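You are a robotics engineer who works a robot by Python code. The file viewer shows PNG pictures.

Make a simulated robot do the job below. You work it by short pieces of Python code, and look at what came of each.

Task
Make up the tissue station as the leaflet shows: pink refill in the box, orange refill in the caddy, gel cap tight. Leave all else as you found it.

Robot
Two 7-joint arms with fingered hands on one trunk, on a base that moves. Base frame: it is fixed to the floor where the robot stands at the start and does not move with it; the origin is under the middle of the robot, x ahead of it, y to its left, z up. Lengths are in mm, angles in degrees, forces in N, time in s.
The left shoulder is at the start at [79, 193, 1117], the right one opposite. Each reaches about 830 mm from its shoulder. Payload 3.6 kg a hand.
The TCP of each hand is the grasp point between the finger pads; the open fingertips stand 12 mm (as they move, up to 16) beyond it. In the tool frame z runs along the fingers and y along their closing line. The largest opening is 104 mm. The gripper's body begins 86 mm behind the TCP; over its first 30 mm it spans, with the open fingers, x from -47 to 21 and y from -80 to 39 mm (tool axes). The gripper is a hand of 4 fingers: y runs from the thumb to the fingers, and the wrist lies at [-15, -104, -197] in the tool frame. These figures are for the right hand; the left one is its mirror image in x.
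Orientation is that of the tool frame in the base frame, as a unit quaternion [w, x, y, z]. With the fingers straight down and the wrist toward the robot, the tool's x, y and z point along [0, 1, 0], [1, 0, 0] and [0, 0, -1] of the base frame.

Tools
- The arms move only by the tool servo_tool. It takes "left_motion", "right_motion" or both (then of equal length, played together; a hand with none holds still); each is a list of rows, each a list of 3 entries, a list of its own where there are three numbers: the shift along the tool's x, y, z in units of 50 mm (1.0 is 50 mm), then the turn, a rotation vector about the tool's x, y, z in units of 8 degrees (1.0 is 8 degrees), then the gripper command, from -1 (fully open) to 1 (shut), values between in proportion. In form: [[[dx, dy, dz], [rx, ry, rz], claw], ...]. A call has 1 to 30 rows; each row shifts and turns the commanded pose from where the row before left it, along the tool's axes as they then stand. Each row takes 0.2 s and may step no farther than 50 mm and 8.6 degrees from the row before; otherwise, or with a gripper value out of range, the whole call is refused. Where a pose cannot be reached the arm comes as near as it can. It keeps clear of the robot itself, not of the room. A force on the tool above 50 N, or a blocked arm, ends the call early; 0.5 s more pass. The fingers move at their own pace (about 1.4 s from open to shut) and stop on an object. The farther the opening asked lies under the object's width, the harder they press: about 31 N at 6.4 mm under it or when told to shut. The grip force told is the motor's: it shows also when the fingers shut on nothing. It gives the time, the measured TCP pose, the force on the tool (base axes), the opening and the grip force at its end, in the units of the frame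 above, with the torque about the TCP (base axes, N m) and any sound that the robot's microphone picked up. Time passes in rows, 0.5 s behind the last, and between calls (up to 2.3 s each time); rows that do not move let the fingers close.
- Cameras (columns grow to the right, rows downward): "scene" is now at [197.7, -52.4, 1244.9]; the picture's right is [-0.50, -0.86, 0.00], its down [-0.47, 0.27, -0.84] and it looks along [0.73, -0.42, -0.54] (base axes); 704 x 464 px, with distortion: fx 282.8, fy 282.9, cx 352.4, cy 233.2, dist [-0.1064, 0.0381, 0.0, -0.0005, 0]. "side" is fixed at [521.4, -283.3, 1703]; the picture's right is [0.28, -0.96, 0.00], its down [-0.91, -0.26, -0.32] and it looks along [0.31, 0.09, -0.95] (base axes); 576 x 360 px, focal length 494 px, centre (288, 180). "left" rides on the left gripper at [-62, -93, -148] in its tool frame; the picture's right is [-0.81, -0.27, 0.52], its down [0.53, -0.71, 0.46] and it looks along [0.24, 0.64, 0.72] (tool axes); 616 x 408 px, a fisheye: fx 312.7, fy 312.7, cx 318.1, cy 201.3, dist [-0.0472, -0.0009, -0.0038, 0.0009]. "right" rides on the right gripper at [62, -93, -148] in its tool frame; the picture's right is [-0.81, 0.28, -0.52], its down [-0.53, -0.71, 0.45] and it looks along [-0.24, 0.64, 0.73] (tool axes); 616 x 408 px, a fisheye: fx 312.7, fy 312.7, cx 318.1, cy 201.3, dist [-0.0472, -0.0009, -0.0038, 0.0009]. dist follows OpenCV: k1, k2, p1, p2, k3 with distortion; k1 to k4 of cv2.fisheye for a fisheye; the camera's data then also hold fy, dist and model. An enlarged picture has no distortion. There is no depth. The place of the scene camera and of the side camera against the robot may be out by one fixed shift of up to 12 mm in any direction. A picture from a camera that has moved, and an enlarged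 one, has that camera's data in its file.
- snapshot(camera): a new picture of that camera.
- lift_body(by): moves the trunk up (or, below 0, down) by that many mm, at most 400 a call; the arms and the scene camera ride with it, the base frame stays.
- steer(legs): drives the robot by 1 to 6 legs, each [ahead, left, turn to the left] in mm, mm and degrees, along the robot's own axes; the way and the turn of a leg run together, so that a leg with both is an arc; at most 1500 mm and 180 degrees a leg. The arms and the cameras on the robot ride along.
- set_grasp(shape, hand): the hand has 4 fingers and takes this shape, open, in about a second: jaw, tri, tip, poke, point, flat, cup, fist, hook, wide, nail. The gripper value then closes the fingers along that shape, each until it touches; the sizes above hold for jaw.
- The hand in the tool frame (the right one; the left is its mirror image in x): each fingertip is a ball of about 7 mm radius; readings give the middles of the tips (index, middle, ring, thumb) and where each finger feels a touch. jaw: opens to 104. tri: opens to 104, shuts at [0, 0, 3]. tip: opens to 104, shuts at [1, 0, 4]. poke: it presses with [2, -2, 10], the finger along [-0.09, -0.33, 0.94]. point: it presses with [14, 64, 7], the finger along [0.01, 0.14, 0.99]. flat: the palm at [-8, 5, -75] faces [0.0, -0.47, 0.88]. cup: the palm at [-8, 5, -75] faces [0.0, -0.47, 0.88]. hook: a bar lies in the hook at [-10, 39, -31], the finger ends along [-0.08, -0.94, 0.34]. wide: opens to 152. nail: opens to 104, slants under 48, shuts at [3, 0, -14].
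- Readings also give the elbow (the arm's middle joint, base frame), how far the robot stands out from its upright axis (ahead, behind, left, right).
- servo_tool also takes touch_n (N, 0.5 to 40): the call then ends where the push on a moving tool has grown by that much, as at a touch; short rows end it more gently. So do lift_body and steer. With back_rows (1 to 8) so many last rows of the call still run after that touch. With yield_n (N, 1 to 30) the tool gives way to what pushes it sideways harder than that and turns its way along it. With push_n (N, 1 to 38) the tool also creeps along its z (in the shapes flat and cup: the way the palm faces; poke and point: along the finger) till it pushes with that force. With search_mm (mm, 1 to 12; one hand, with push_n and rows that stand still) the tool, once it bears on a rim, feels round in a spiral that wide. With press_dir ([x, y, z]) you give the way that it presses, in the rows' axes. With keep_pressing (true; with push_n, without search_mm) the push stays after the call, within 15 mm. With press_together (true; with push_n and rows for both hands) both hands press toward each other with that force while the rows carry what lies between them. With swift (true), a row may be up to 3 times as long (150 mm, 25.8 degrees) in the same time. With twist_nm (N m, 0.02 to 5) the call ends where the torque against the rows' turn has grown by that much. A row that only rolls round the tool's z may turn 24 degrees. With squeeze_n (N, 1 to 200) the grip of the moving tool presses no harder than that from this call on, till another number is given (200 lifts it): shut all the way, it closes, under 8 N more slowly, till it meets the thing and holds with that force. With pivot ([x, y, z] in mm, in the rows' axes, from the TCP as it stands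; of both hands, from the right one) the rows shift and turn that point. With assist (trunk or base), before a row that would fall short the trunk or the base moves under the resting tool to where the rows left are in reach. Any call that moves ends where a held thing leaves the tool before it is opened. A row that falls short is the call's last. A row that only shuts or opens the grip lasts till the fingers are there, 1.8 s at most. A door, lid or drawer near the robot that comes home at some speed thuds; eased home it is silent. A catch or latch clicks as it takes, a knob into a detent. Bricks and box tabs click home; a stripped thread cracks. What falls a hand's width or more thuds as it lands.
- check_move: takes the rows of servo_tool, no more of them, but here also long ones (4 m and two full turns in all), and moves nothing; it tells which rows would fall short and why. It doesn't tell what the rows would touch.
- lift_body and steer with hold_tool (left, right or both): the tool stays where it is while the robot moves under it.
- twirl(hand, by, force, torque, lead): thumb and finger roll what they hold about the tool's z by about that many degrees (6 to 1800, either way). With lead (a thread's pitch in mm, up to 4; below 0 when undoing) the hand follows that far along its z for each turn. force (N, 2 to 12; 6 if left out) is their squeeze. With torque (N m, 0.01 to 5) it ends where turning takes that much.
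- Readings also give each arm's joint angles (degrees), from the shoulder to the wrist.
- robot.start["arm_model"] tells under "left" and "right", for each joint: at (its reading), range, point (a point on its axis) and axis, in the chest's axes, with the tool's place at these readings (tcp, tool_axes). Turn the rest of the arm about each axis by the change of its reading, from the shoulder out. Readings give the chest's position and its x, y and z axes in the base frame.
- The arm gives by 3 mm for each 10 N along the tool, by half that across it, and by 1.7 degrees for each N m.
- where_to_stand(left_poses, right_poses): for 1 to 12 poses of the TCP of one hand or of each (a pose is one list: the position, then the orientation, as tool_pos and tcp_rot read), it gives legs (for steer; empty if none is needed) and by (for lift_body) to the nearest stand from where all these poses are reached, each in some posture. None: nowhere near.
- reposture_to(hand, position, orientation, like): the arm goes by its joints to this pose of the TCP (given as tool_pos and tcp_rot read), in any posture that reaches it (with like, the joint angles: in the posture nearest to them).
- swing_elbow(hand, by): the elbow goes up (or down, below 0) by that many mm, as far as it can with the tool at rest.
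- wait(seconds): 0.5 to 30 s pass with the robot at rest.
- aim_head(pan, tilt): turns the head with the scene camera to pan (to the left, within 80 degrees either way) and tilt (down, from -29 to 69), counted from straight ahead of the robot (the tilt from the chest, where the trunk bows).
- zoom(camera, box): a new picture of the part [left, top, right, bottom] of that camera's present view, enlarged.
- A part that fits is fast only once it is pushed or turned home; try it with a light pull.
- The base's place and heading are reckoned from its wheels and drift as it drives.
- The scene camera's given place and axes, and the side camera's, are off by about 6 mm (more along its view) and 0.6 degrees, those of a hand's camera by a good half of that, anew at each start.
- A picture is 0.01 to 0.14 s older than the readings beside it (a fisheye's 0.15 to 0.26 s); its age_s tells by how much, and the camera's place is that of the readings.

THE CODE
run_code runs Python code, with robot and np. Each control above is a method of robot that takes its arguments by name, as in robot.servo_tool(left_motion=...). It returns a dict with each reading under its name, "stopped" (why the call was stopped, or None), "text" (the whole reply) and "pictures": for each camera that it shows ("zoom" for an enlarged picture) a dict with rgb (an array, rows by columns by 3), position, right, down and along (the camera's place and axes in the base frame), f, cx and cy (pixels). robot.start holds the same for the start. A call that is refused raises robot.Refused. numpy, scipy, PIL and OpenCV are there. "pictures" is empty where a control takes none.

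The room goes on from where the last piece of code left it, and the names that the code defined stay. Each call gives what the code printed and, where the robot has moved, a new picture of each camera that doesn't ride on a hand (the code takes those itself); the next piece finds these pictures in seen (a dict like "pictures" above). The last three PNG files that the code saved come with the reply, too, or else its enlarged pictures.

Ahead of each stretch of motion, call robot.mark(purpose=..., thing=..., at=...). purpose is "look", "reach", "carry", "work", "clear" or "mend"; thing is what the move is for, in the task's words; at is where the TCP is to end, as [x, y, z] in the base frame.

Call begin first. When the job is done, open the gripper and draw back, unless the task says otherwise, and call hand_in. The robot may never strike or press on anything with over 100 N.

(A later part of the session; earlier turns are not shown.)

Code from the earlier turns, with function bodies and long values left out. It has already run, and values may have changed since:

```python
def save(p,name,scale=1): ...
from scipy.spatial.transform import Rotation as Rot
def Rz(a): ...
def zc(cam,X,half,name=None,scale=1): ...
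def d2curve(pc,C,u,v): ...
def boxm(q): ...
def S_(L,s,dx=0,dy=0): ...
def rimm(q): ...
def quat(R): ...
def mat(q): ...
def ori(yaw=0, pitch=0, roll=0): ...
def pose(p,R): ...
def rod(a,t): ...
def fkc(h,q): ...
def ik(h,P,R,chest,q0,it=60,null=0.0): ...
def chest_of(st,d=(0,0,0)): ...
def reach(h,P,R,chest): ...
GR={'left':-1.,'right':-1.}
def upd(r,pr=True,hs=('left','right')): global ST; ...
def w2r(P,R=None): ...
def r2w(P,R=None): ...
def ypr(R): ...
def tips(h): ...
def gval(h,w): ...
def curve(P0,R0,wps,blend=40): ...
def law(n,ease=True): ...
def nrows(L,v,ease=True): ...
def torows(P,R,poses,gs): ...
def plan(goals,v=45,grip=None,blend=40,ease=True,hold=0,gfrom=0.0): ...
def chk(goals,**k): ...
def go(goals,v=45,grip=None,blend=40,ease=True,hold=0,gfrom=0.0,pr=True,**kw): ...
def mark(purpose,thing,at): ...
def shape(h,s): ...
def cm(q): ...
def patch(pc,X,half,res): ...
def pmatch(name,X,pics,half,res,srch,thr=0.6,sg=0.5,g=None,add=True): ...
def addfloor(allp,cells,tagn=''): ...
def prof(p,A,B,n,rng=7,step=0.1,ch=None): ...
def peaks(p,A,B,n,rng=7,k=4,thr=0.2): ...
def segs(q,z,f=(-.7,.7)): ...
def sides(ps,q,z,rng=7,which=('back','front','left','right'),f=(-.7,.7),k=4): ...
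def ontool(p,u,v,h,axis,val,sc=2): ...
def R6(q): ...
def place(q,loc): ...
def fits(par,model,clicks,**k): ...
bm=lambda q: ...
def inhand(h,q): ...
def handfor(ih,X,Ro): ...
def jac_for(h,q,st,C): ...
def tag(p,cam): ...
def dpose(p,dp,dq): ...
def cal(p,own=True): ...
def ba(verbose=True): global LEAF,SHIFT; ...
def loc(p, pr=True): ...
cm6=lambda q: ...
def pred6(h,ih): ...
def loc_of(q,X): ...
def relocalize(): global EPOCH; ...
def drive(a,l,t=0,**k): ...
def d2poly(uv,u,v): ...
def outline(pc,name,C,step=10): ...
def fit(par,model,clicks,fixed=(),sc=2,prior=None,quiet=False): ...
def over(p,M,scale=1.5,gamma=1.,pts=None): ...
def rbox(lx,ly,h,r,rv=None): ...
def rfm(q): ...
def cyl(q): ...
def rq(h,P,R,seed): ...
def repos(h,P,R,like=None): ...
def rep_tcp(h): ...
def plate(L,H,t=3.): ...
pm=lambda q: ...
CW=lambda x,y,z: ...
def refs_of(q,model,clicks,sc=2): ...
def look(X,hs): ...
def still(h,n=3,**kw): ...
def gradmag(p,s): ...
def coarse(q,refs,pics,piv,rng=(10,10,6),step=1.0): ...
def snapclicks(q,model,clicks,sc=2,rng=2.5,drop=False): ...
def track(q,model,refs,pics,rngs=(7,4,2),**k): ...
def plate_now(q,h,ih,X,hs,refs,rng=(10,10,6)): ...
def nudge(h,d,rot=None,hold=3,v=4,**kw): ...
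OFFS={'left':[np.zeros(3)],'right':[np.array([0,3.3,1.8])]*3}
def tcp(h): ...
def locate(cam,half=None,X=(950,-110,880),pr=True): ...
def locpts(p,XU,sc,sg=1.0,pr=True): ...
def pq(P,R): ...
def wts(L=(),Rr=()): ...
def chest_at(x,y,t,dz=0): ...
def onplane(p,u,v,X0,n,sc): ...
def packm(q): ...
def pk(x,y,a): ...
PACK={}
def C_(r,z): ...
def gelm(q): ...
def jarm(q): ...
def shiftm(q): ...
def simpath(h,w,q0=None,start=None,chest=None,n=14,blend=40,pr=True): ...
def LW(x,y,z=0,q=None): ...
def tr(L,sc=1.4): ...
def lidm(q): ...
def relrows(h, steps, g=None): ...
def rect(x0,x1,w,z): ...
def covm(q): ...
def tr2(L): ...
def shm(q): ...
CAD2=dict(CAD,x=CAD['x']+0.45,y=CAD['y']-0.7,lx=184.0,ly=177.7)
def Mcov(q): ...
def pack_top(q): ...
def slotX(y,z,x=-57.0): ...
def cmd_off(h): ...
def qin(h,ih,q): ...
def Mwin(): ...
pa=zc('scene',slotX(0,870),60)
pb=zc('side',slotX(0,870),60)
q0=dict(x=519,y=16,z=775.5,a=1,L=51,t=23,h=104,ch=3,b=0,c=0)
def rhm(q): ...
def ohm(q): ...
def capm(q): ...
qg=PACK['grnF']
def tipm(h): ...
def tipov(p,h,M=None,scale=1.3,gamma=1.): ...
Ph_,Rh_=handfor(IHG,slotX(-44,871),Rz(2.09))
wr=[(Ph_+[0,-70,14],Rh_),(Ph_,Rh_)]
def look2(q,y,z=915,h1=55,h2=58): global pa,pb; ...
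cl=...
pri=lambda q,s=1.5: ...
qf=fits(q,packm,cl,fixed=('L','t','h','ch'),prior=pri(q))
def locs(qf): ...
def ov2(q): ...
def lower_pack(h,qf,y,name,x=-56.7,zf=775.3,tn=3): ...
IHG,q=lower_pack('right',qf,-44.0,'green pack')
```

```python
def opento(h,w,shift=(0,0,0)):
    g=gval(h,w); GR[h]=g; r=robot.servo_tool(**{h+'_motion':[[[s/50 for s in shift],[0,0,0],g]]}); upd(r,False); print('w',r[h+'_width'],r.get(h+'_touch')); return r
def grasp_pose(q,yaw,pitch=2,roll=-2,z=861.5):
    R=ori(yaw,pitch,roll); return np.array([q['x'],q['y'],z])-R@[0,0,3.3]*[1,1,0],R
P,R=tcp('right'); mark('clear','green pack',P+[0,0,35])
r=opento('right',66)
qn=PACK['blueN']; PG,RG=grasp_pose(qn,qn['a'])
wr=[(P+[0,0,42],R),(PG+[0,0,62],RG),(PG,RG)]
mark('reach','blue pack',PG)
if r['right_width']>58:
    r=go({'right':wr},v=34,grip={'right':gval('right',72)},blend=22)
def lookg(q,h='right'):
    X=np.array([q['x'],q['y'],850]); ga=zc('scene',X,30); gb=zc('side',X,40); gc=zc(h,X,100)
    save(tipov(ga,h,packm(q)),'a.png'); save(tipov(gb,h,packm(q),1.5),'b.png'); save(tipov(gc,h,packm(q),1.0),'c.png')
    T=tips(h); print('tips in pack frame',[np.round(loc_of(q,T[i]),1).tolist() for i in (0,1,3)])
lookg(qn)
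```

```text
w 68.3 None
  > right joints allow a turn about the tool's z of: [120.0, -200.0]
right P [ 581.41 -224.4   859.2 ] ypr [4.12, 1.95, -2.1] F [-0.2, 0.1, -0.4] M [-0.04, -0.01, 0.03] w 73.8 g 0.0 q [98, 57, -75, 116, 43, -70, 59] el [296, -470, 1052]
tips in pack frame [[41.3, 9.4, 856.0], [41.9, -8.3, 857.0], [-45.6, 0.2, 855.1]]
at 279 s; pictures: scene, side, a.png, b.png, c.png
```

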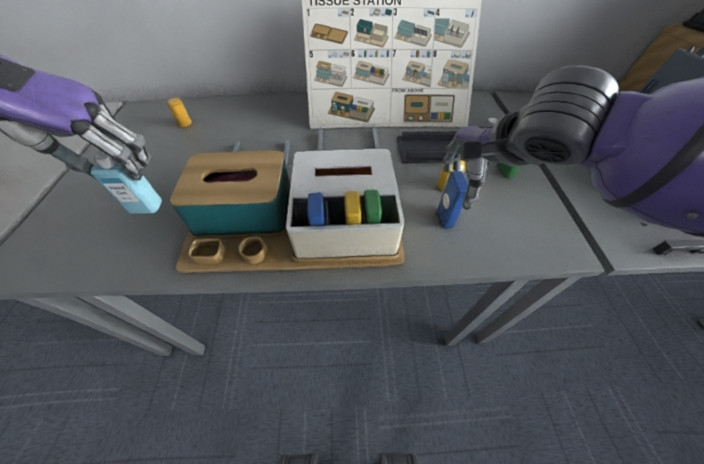

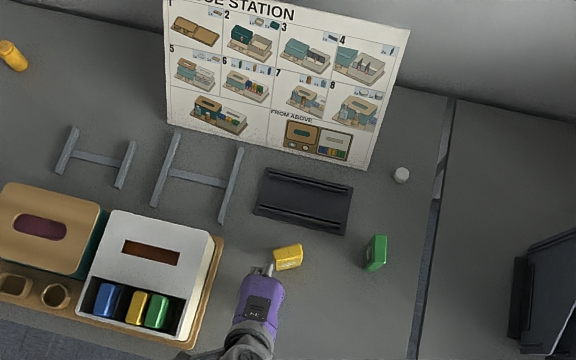

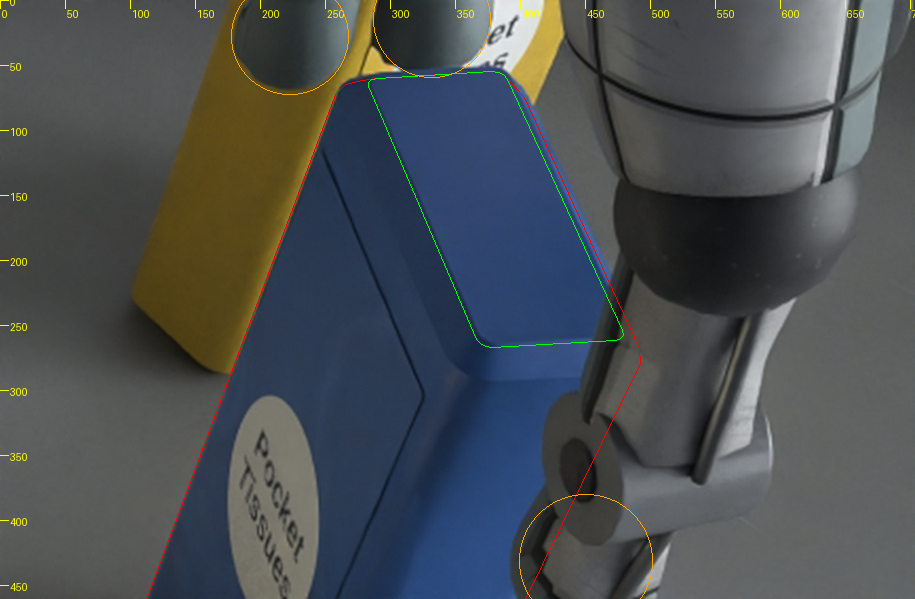

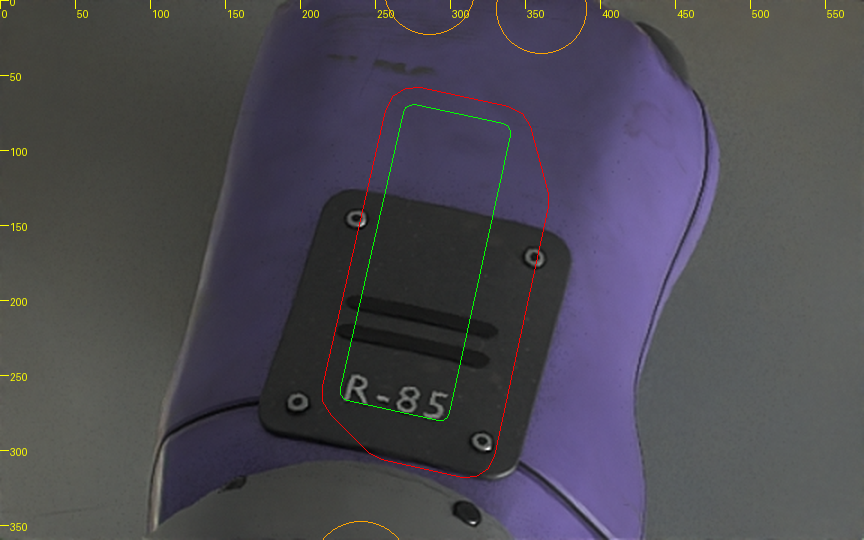

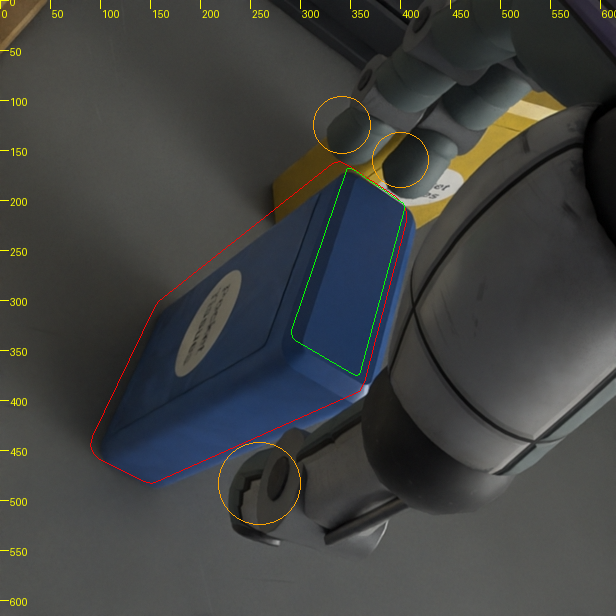

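```python
def closeon(h,target,sq=8):
    d=target-tcp(h)[0]; rows=relrows(h,[(d,None)]) if np.linalg.norm(d)>1.0 else []
    GR[h]=1.; r=robot.servo_tool(**{h+'_motion':rows+[[[0,0,0],[0,0,0],1.]]},squeeze_n=sq); upd(r,True,[h]); return r
def touching(r,h,n=3): return sum(t is not None for t in (r.get(h+'_touch') or []))>=n
r=closeon('right',PG+[0,0,0.3])
if touching(r,'right') and r['right_grasp_force']>5:
    IH=inhand('right',qn); P,R=tcp('right'); Ph_,Rh_=handfor(IH,slotX(70,886),Rz(2.09))
    wr=[(P+[0,0,136],R),(Ph_+[0,0,14],Rh_),(Ph_,Rh_)]
    mark('carry','blue pack',Ph_)
    r=go({'right':wr},v=42,blend=30,hold=1)
    q=qin('right',IH,qn); locs(q); look2(q,60,915,55,58)
```

```text
> right joints allow a turn about the tool's z of: [120.0, -200.0]
right P [ 584.  -226.   862.4] ypr [3.95, 1.8, -1.93] F [-0.8, 0.2, -0.4] M [-0.02, 0.0, -0.02] w 46.7 g 8.7 q [99, 57, -75, 116, 44, -70, 58] el [294, -471, 1053]
    right_touch [[8.9, 21.7, 4.8], [-6.0, 21.0, 4.2], None, [-0.3, -29.1, 2.5]]
  > right joints allow a turn about the tool's z of: [110.0, -190.0]
right P [518.85  41.96 984.9 ] ypr [1.84, 1.92, -1.65] F [-0.4, -1.2, 0.3] M [-0.03, 0.0, 0.01] w 43.0 g 7.5 q [125, 12, -83, 110, 57, -100, 90] el [421, -260, 1143]
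    right_touch [[8.7, 23.0, 4.9], [-7.1, 21.0, 3.5], None, [0.8, -29.1, 2.5]]
bottom [-56.53  71.65 884.21] top [-56.75  71.15 988.2 ]
at 284 s; pictures: scene, side, a.png, b.png
```

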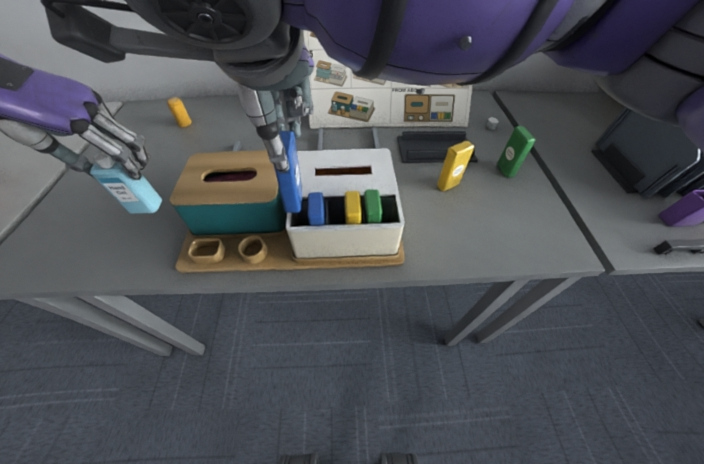

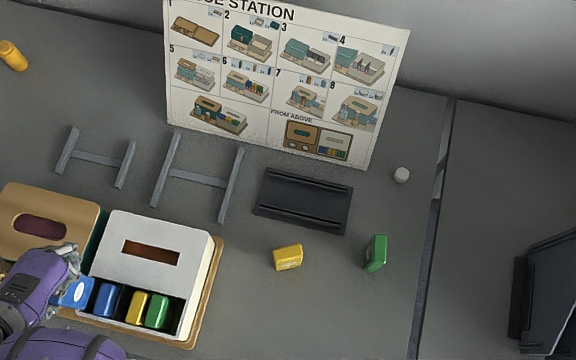

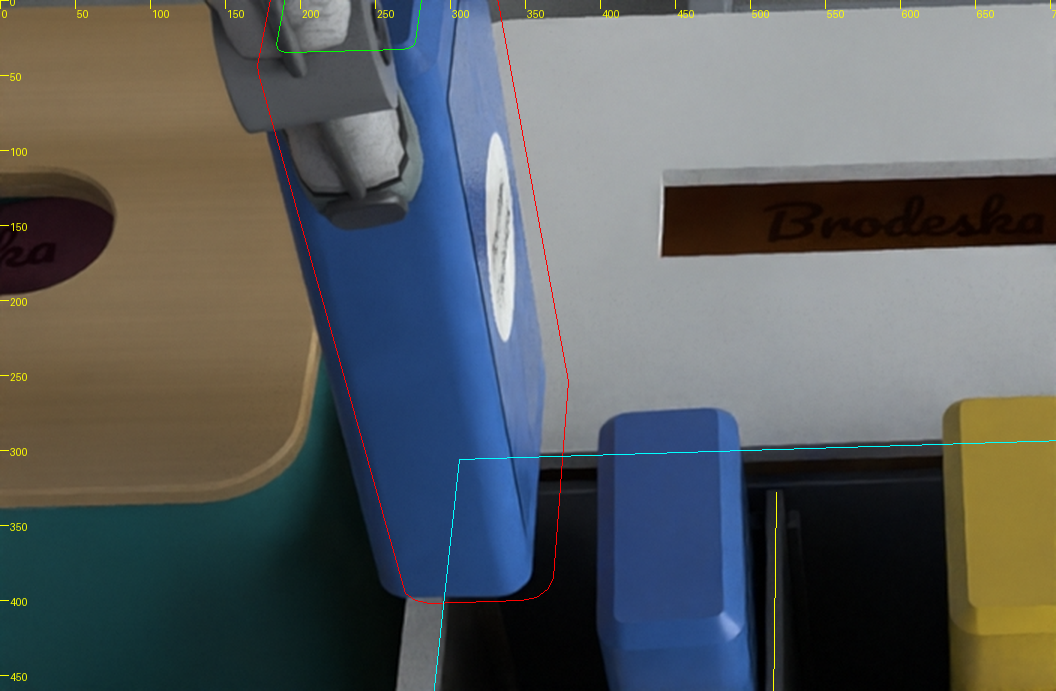

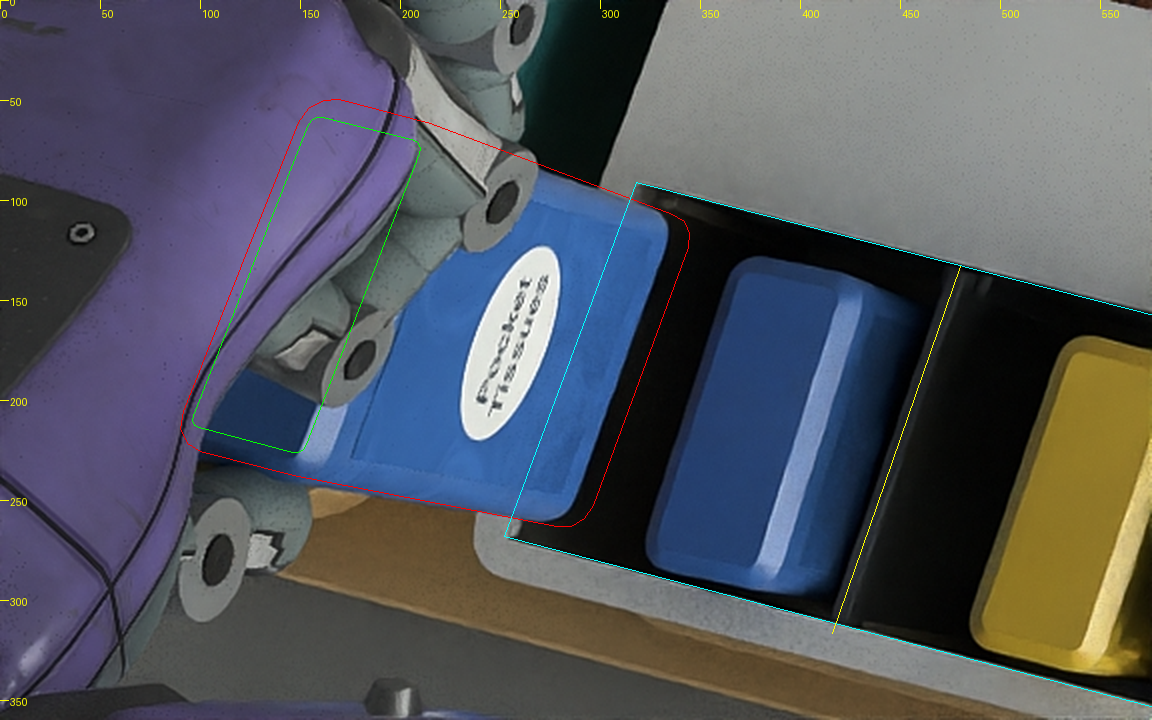

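```python
cl=[(pa,'H',S_([(288,210),(330,385),(372,550),(440,597),(490,596),(537,500),(543,400),(520,220),(495,60)],1.5)),
    (pb,'H',S_([(230,455),(330,485),(450,506),(530,519),(595,440),(630,345),(660,260),(600,185),(550,168)],2)),
    (pb,'top',S_([(250,440),(305,425)],2))]
qf=fits(q,packm,cl,fixed=('L','t','h','ch'),prior=pri(q,3)); locs(qf); ov2(qf)
```

```text
x=518.45(0.2) y=47.10(0.1) z=885.14(0.2) a=2.08(0.2) b=-0.21(0.2) c=1.85(0.1) | res rms 1.15 max 3.2
bottom [-56.4   75.15 885.14] top [-56.78  71.79 989.08]
at 284 s; pictures: a.png, b.png
```

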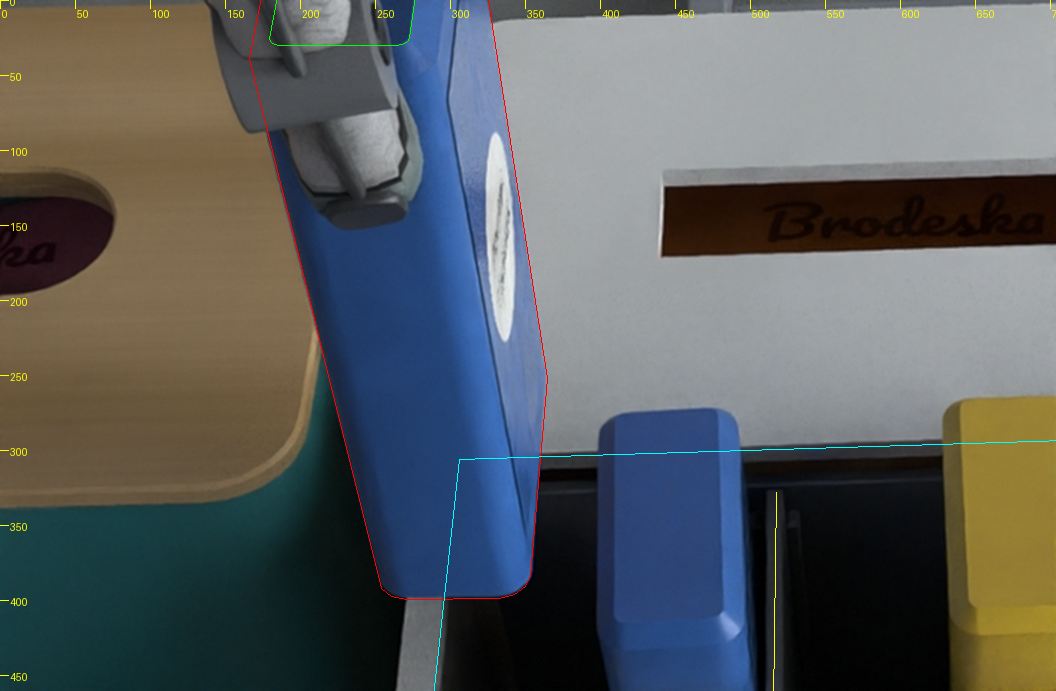

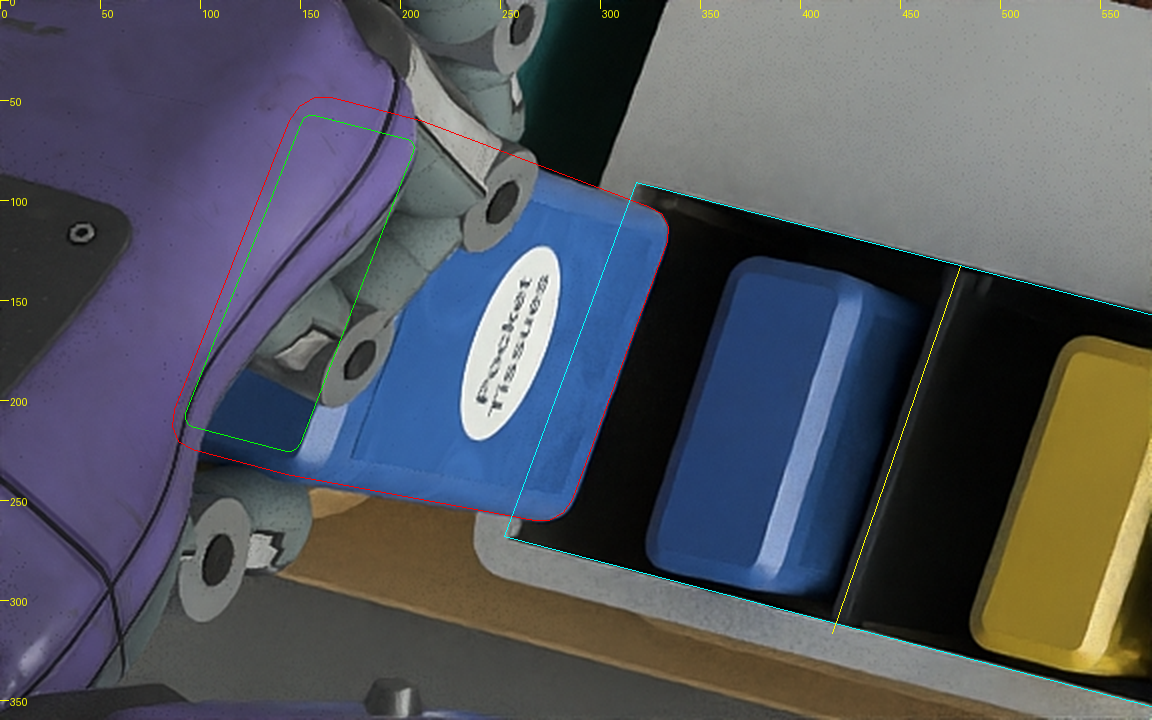

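```python
IH,q=lower_pack('right',qf,69.2,'blue pack',x=-57.6,zf=776)
look2(q,50,870,45,55)
```

```text
[-0.74 -2.75  0.11] [-1.86  0.14  0.01]
STOPPED: stopped in row 28 (right hand): the force on the tool changed by as much as was asked; the commanded pose now lies on the row's line, as far along as the tool got
  > right joints allow a turn about the tool's z of: [100.0, -210.0]
  > stopped in row 28 (right hand): the force on the tool changed by as much as was asked; the commanded pose now lies on the row's line, as far along as the tool got
right P [518.85  39.46 876.4 ] ypr [1.95, 1.72, -3.59] F [0.7, -0.1, 1.4] M [-0.01, 0.04, 0.03] w 43.5 g 8.4 q [118, 11, -96, 110, 46, -93, 96] el [423, -258, 1095]
    right_touch [[8.2, 21.8, 3.9], [-6.4, 21.1, 3.3], None, [-0.1, -29.2, 2.7]]
bottom [-56.86  69.27 776.52] top [-56.86  69.43 880.52]
tips z [872.13 874.83 944.56 871.9 ]
at 291 s; pictures: scene, side, a.png, b.png
```

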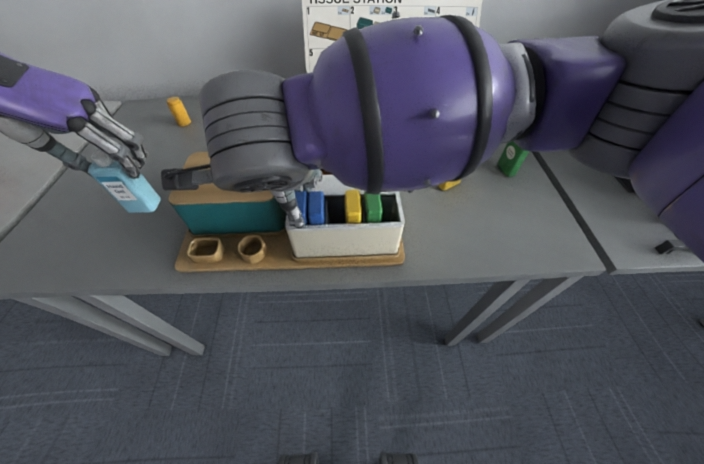

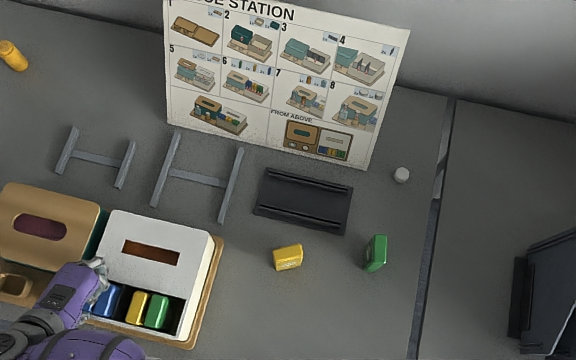

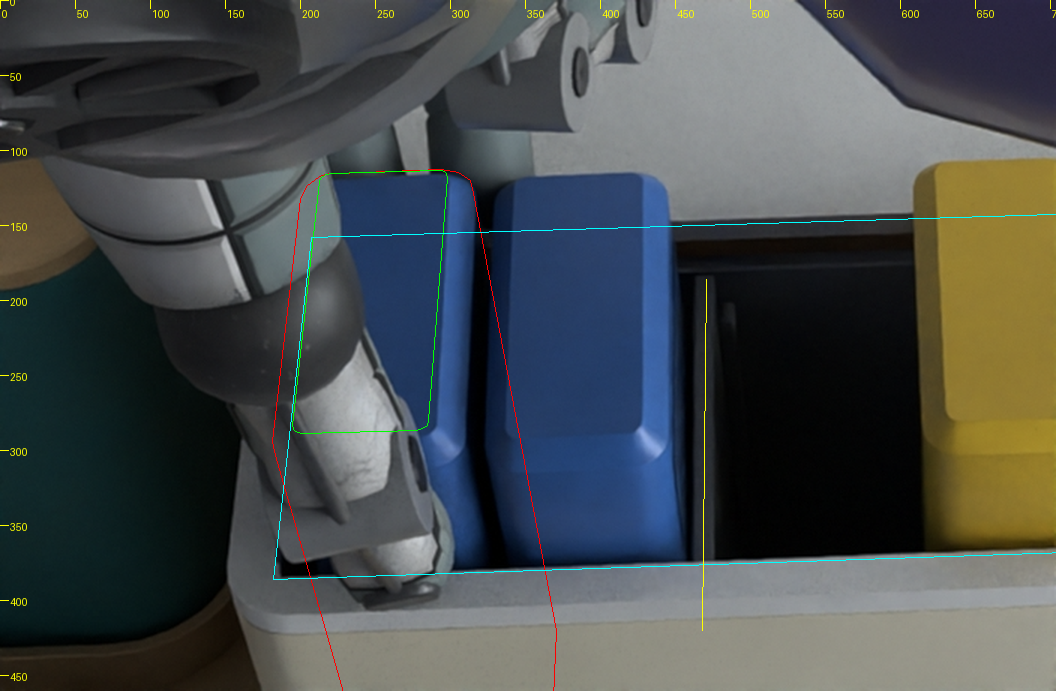

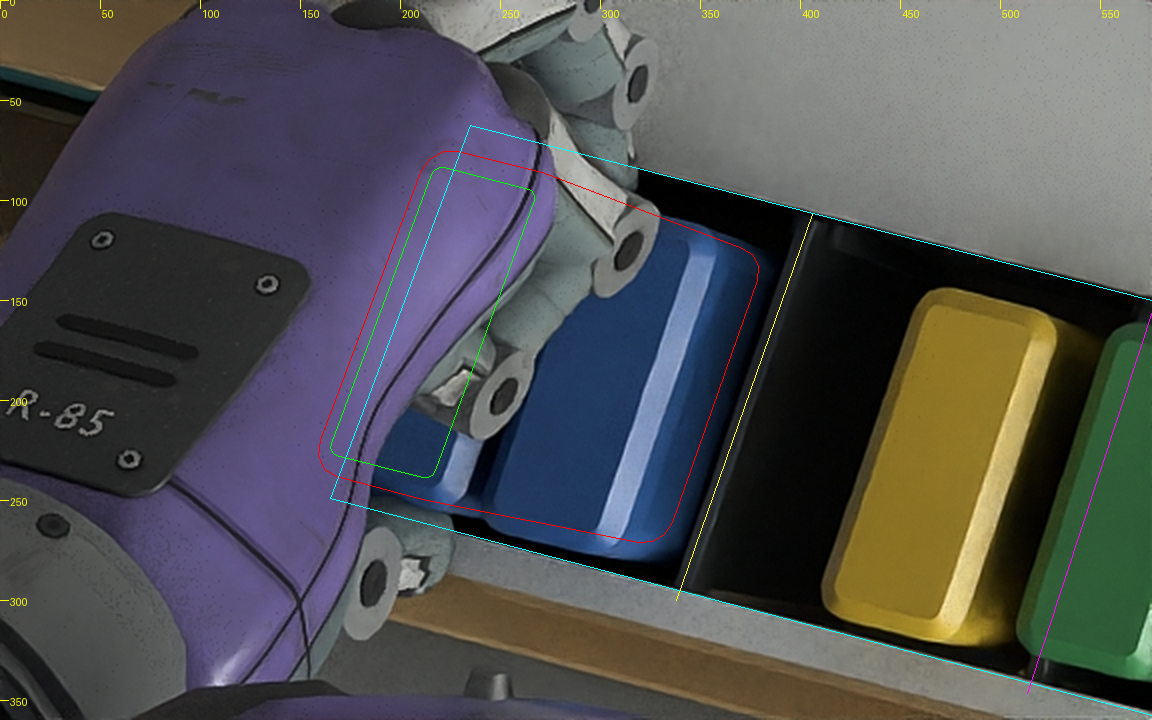

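```python
P,R=tcp('right'); qn=PACK['yelN']; PG,RG=grasp_pose(qn,qn['a']-180,pitch=1,roll=3)
wr=[(P+[0,0,42],R),(PG+[0,0,66],RG),(PG+[0,0,1],RG)]
o=simpath('right',wr,n=6,blend=22); chk({'right':wr},v=40,blend=22)
```

```text
[519  39 876] True q [118, 11, -95, 110, 47, -94, 96] el [425, -255, 1097] wr [409, 33, 1071]
[535  10 919] True q [122, 15, -91, 111, 52, -98, 97] el [423, -276, 1119] wr [423, 14, 1113]
[568 -52 921] True q [122, 22, -91, 109, 52, -100, 101] el [413, -313, 1118] wr [458, -27, 1115]
[ 602 -114  923] True q [122, 28, -90, 105, 52, -101, 104] el [403, -343, 1117] wr [498, -69, 1116]
[ 636 -177  925] True q [121, 32, -89, 97, 52, -101, 106] el [394, -362, 1116] wr [543, -113, 1119]
[ 669 -238  926] True q [121, 33, -89, 85, 52, -101, 107] el [390, -369, 1116] wr [590, -160, 1121]
[ 675 -250  862] True q [115, 33, -91, 82, 49, -95, 110] el [390, -366, 1086] wr [600, -169, 1057]
14 rows: every row is in reach
right fingertips at the last pose, as now bent (base frame): [[698.0, -270.0, 856.0], [682.0, -278.0, 856.0], [649.0, -261.0, 924.0], [660.0, -221.0, 856.0]]
at 291 s; pictures: scene, side
```

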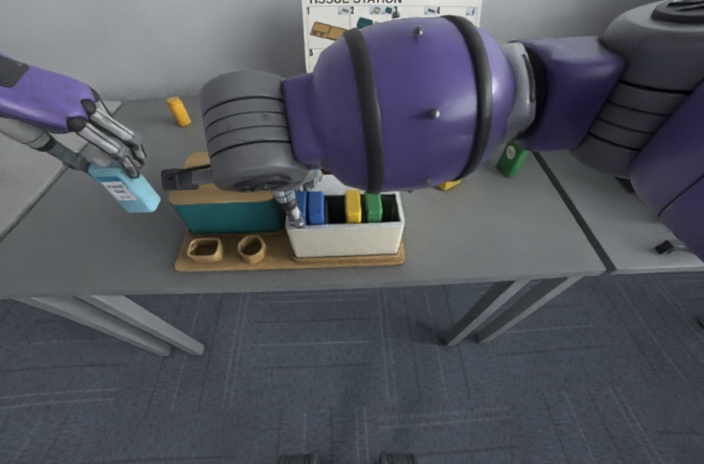

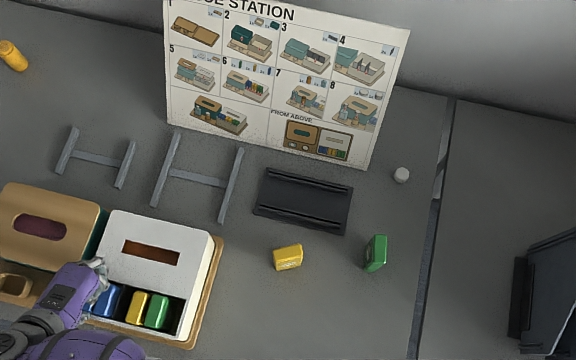

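```python
mark('clear','blue pack',P+[0,0,35])
r=opento('right',66)
mark('reach','yellow pack',PG)
if r['right_width']>58:
    r=go({'right':wr},v=36,grip={'right':gval('right',72)},blend=22)
lookg(qn)
```

```text
w 65.8 None
  > right joints allow a turn about the tool's z of: [60.0, -160.0]
right P [ 675.08 -250.99  861.9 ] ypr [-59.92, 1.17, 3.01] F [-0.1, -0.2, -0.1] M [0.0, 0.0, 0.01] w 71.4 g 0.0 q [115, 33, -91, 81, 48, -94, 110] el [391, -367, 1084]
tips in pack frame [[-43.5, -7.9, 859.9], [-44.0, 9.0, 858.4], [43.6, 0.8, 857.7]]
at 296 s; pictures: scene, side, a.png, b.png, c.png
```

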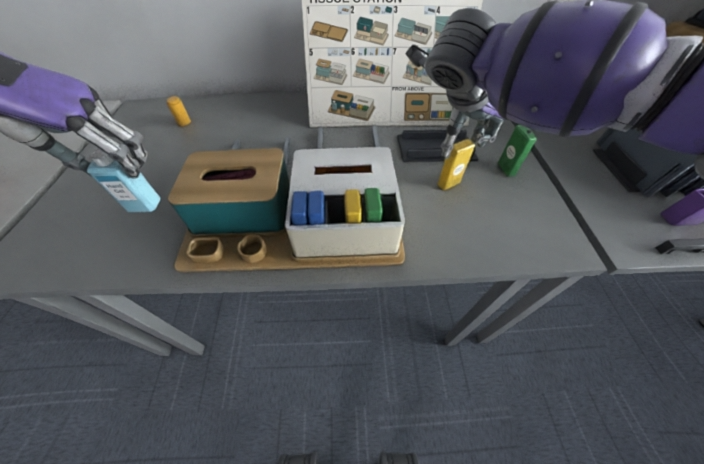

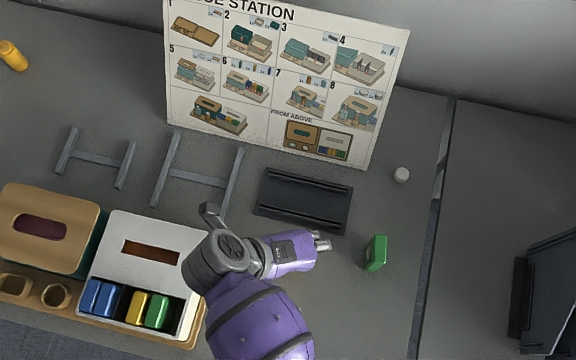

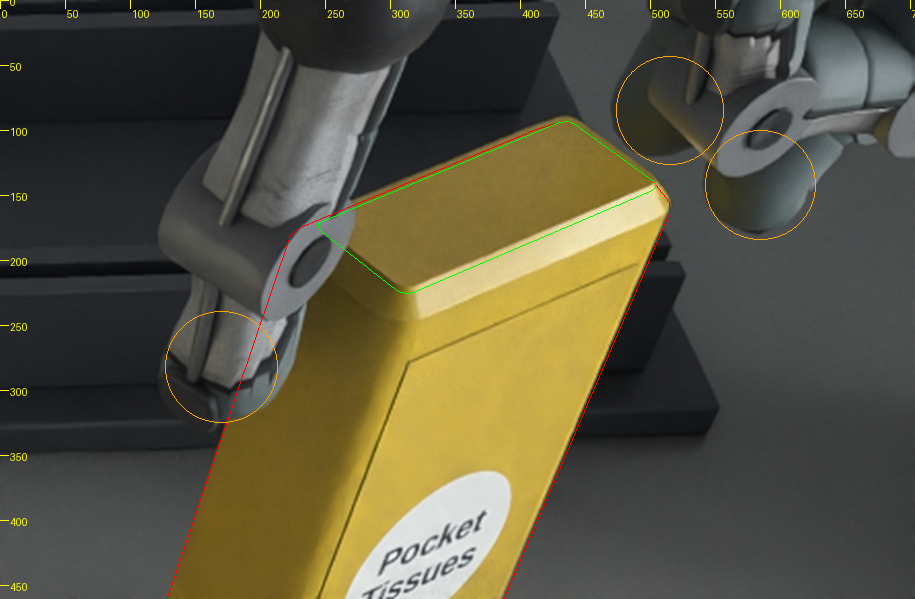

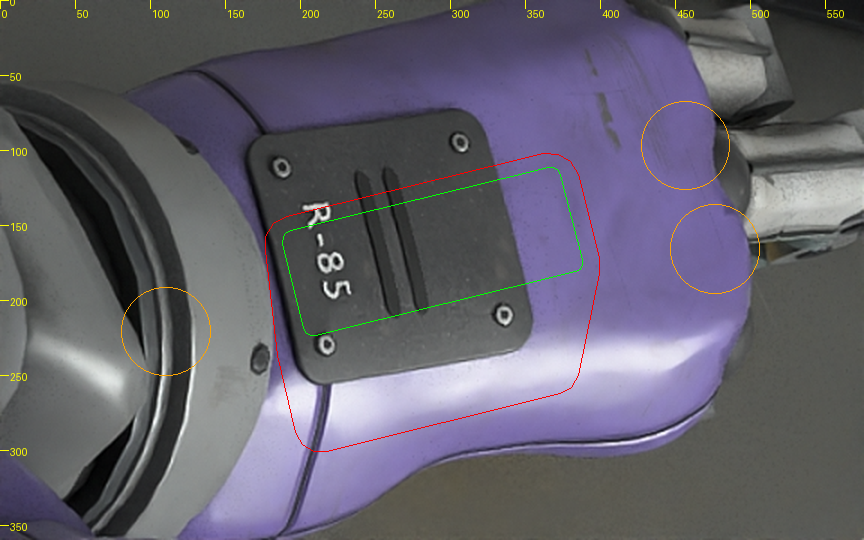

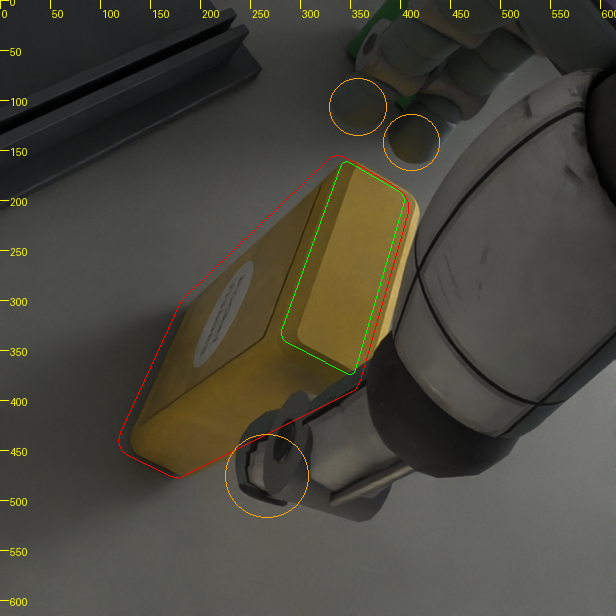

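```python
r=closeon('right',PG+RG@[0,1.5,-0.4])
if touching(r,'right') and r['right_grasp_force']>5:
    qn2=dict(qn,a=qn['a']-180); IH=inhand('right',qn2); P,R=tcp('right'); Ph_,Rh_=handfor(IH,slotX(13,886),Rz(2.09))
    wr=[(P+[0,0,70],R),(P+[-50,70,138],Rz(25)@R),(Ph_+[0,0,14],Rh_),(Ph_,Rh_)]
    mark('carry','yellow pack',Ph_)
    r=go({'right':wr},v=42,blend=30,hold=1)
    q=qin('right',IH,qn2); locs(q); look2(q,13,915,55,58)
```

```text
> right joints allow a turn about the tool's z of: [60.0, -150.0]
right P [ 678.08 -250.19  860.9 ] ypr [-59.92, 1.17, 3.01] F [0.9, -0.2, 0.3] M [0.01, 0.01, -0.02] w 46.0 g 7.8 q [115, 33, -91, 81, 48, -94, 110] el [392, -367, 1080]
    right_touch [[7.0, 21.6, 4.0], [-8.8, 22.9, 4.2], None, [-0.1, -28.0, 2.7]]
  > right joints allow a turn about the tool's z of: [130.0, -230.0]
right P [521.1  -11.95 986.7 ] ypr [2.03, 0.86, 2.74] F [-1.1, 0.1, 0.4] M [0.01, 0.0, -0.02] w 43.8 g 8.2 q [126, 25, -83, 119, 60, -94, 90] el [407, -327, 1147]
    right_touch [[7.1, 22.4, 4.1], [-7.8, 23.1, 3.6], None, [-0.2, -27.1, 2.7]]
bottom [-57.9   13.47 887.52] top [-57.35  13.96 991.52]
at 301 s; pictures: scene, side, a.png, b.png
```

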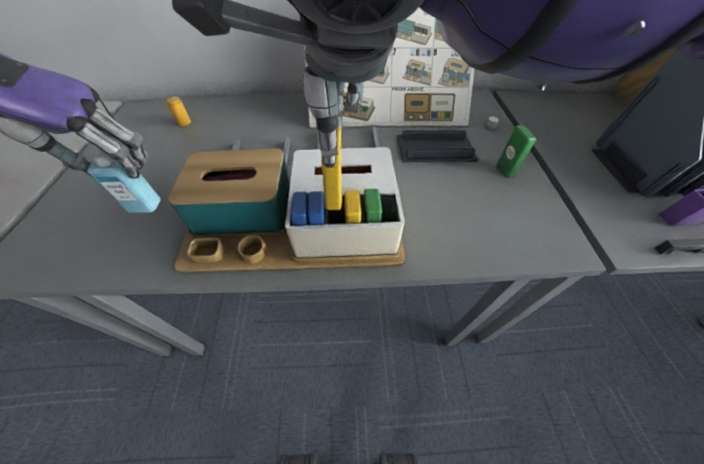

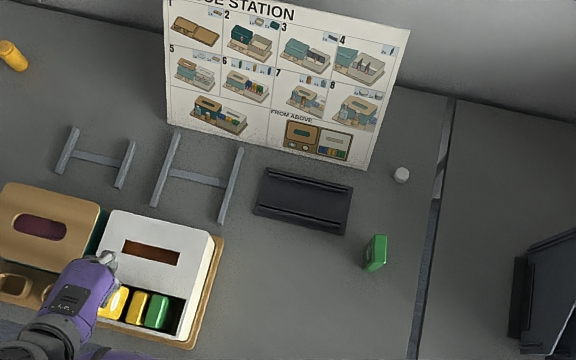

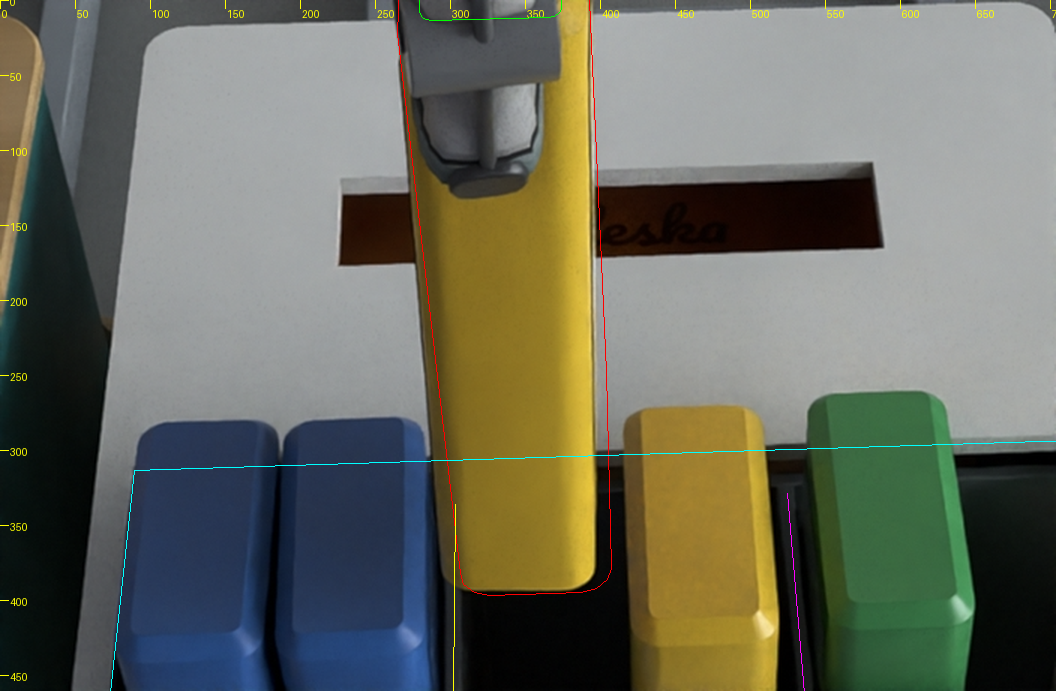

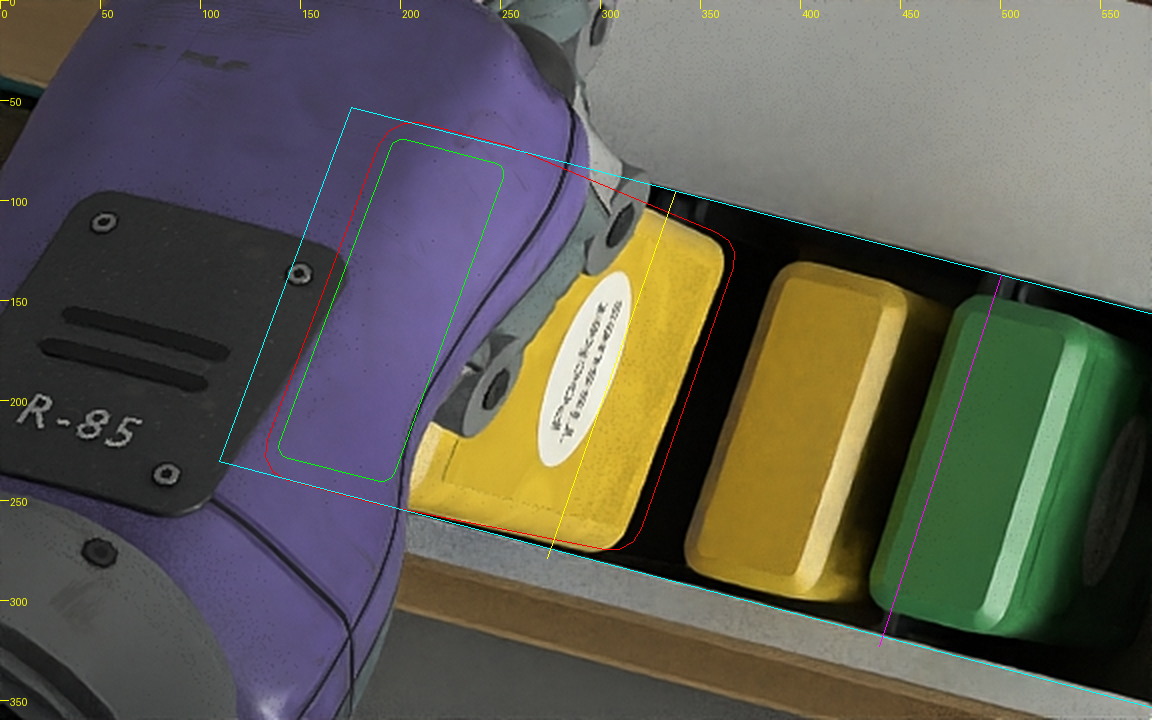

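```python
cl=[(pa,'H',S_([(409,200),(424,380),(438,540),(490,590),(550,590),(595,540),(594,350),(591,150),(589,40)],1.5)),
    (pb,'H',S_([(420,516),(500,536),(570,550),(640,490),(680,385),(718,280),(690,229),(660,215)],2))]
qf=fits(q,packm,cl,fixed=('L','t','h','ch'),prior=pri(q,3)); locs(qf); ov2(qf)
cl=[(pa,'top',S_([(835,450),(843,550),(895,601),(946,540),(935,450)],1.5)),(pa,'H',S_([(870,392),(955,470),(967,560)],1.5)),
    (pb,'H',S_([(930,385),(890,510),(940,626),(1030,303)],2)),(pb,'top',S_([(1045,410),(1005,530),(930,608)],2))]
SG1=fits(dict(q0,x=522,y=-71,a=2),packm,cl,fixed=('L','t','h','ch','b','c','z')); locs(SG1)
```

```text
x=518.53(0.2) y=-12.59(0.1) z=888.56(0.2) a=0.79(0.2) b=0.50(0.2) c=0.85(0.1) | res rms 0.92 max 1.7
bottom [-58.49  15.51 888.56] top [-57.62  13.94 992.55]
x=523.17(0.1) y=-70.61(0.1) a=2.22(0.4) | res rms 1.23 max 2.7
bottom [-55.97 -42.64 775.5 ] top [-55.97 -42.64 879.5 ]
at 301 s; pictures: a.png, b.png
```

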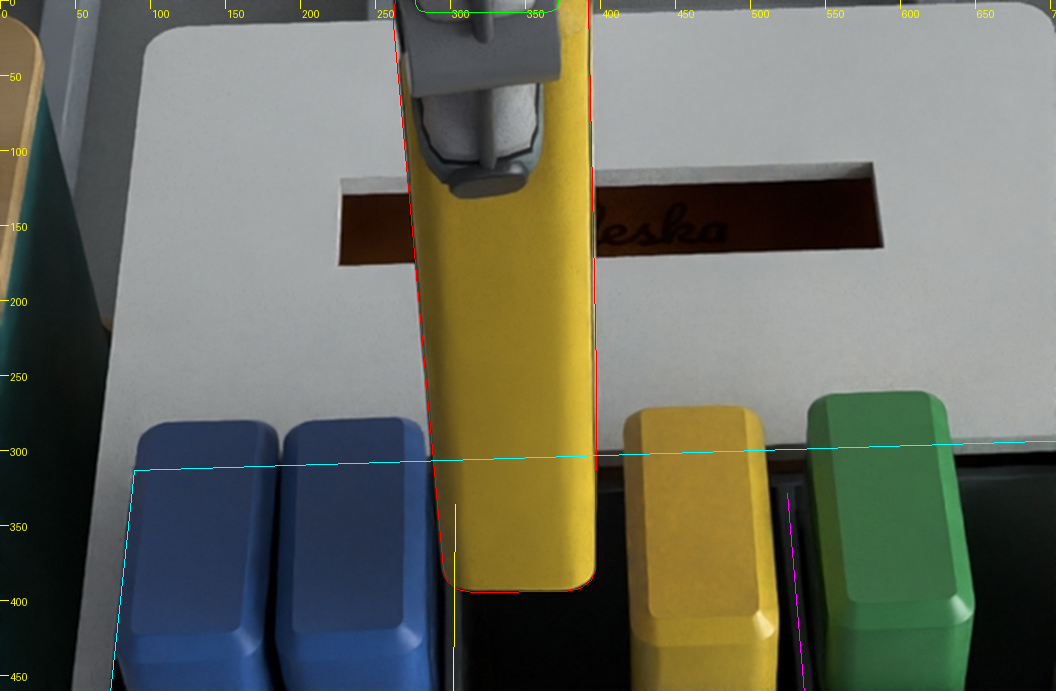

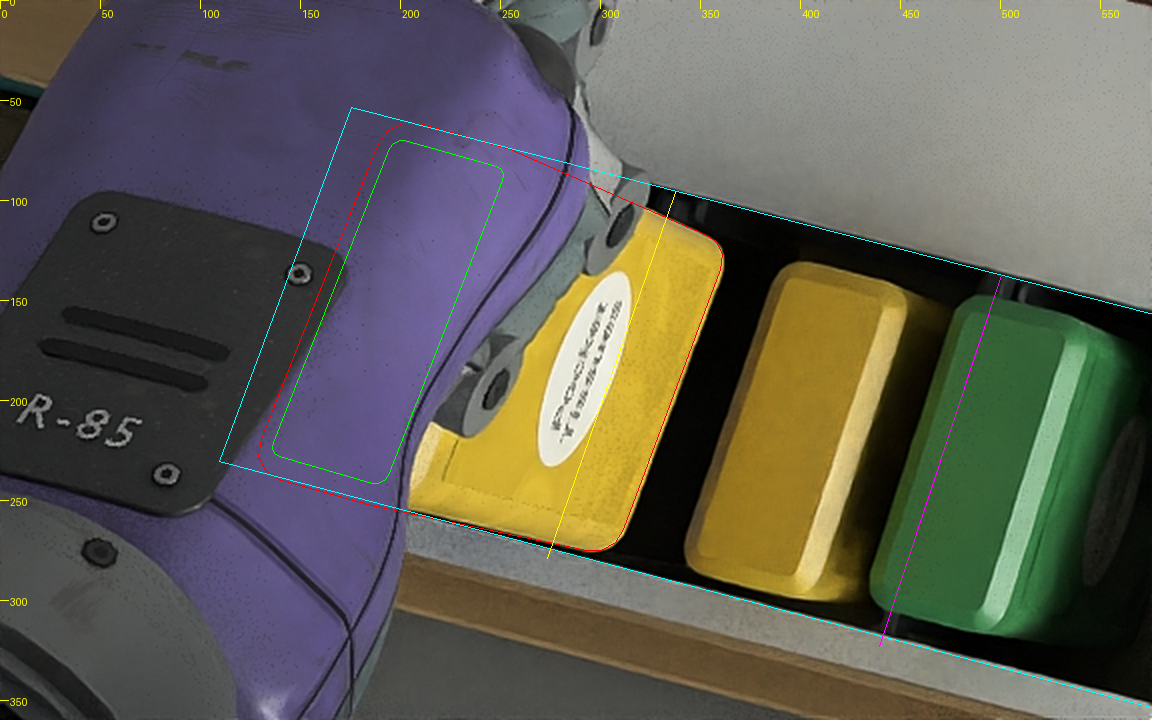

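```python
IH,q=lower_pack('right',qf,13.3,'yellow pack',x=-57.4,zf=776)
if q['z']<778:
    P,R=tcp('right'); qn=PACK['grnN']; PG,RG=grasp_pose(qn,qn['a'],pitch=1.5,roll=-1)
    wr=[(P+[0,0,42],R),(PG+[0,0,66],RG),(PG+[0,0,1],RG)]
    mark('clear','yellow pack',P+[0,0,35]); r=opento('right',66)
    mark('reach','green pack',PG)
    if r['right_width']>58:
        r=go({'right':wr},v=40,grip={'right':gval('right',72)},blend=22)
        lookg(qn)
```

```text
[ 0.25 -0.68 -0.  ] [-0.84 -0.52  1.3 ]
STOPPED: stopped in row 28 (right hand): the force on the tool changed by as much as was asked; the commanded pose now lies on the row's line, as far along as the tool got
  > right joints allow a turn about the tool's z of: [90.0, -230.0]
  > stopped in row 28 (right hand): the force on the tool changed by as much as was asked; the commanded pose now lies on the row's line, as far along as the tool got
right P [522.   -14.45 874.8 ] ypr [3.41, 1.36, 2.23] F [-1.1, 0.0, 1.2] M [0.02, -0.01, 0.0] w 44.5 g 8.1 q [115, 26, -93, 119, 43, -87, 93] el [403, -332, 1080]
    right_touch [[6.9, 21.7, 3.6], [-7.7, 23.0, 3.7], None, [-0.1, -27.6, 3.4]]
bottom [-56.79  12.06 776.65] top [-56.82  11.42 880.65]
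tips z [871.99 871.14 939.29 871.36]
w 66.4 None
  > right joints allow a turn about the tool's z of: [100.0, -30.0]
right P [ 726.15 -398.93  861.7 ] ypr [9.78, 1.46, -1.02] F [0.3, 1.1, -0.1] M [0.0, 0.02, -0.02] w 72.5 g 0.1 q [111, 50, -83, 59, 85, -47, -1] el [332, -444, 1082]
tips in pack frame [[43.5, 8.0, 859.2], [43.1, -7.7, 859.0], [-43.6, -0.0, 857.4]]
at 312 s; pictures: scene, side, a.png, b.png, c.png
```

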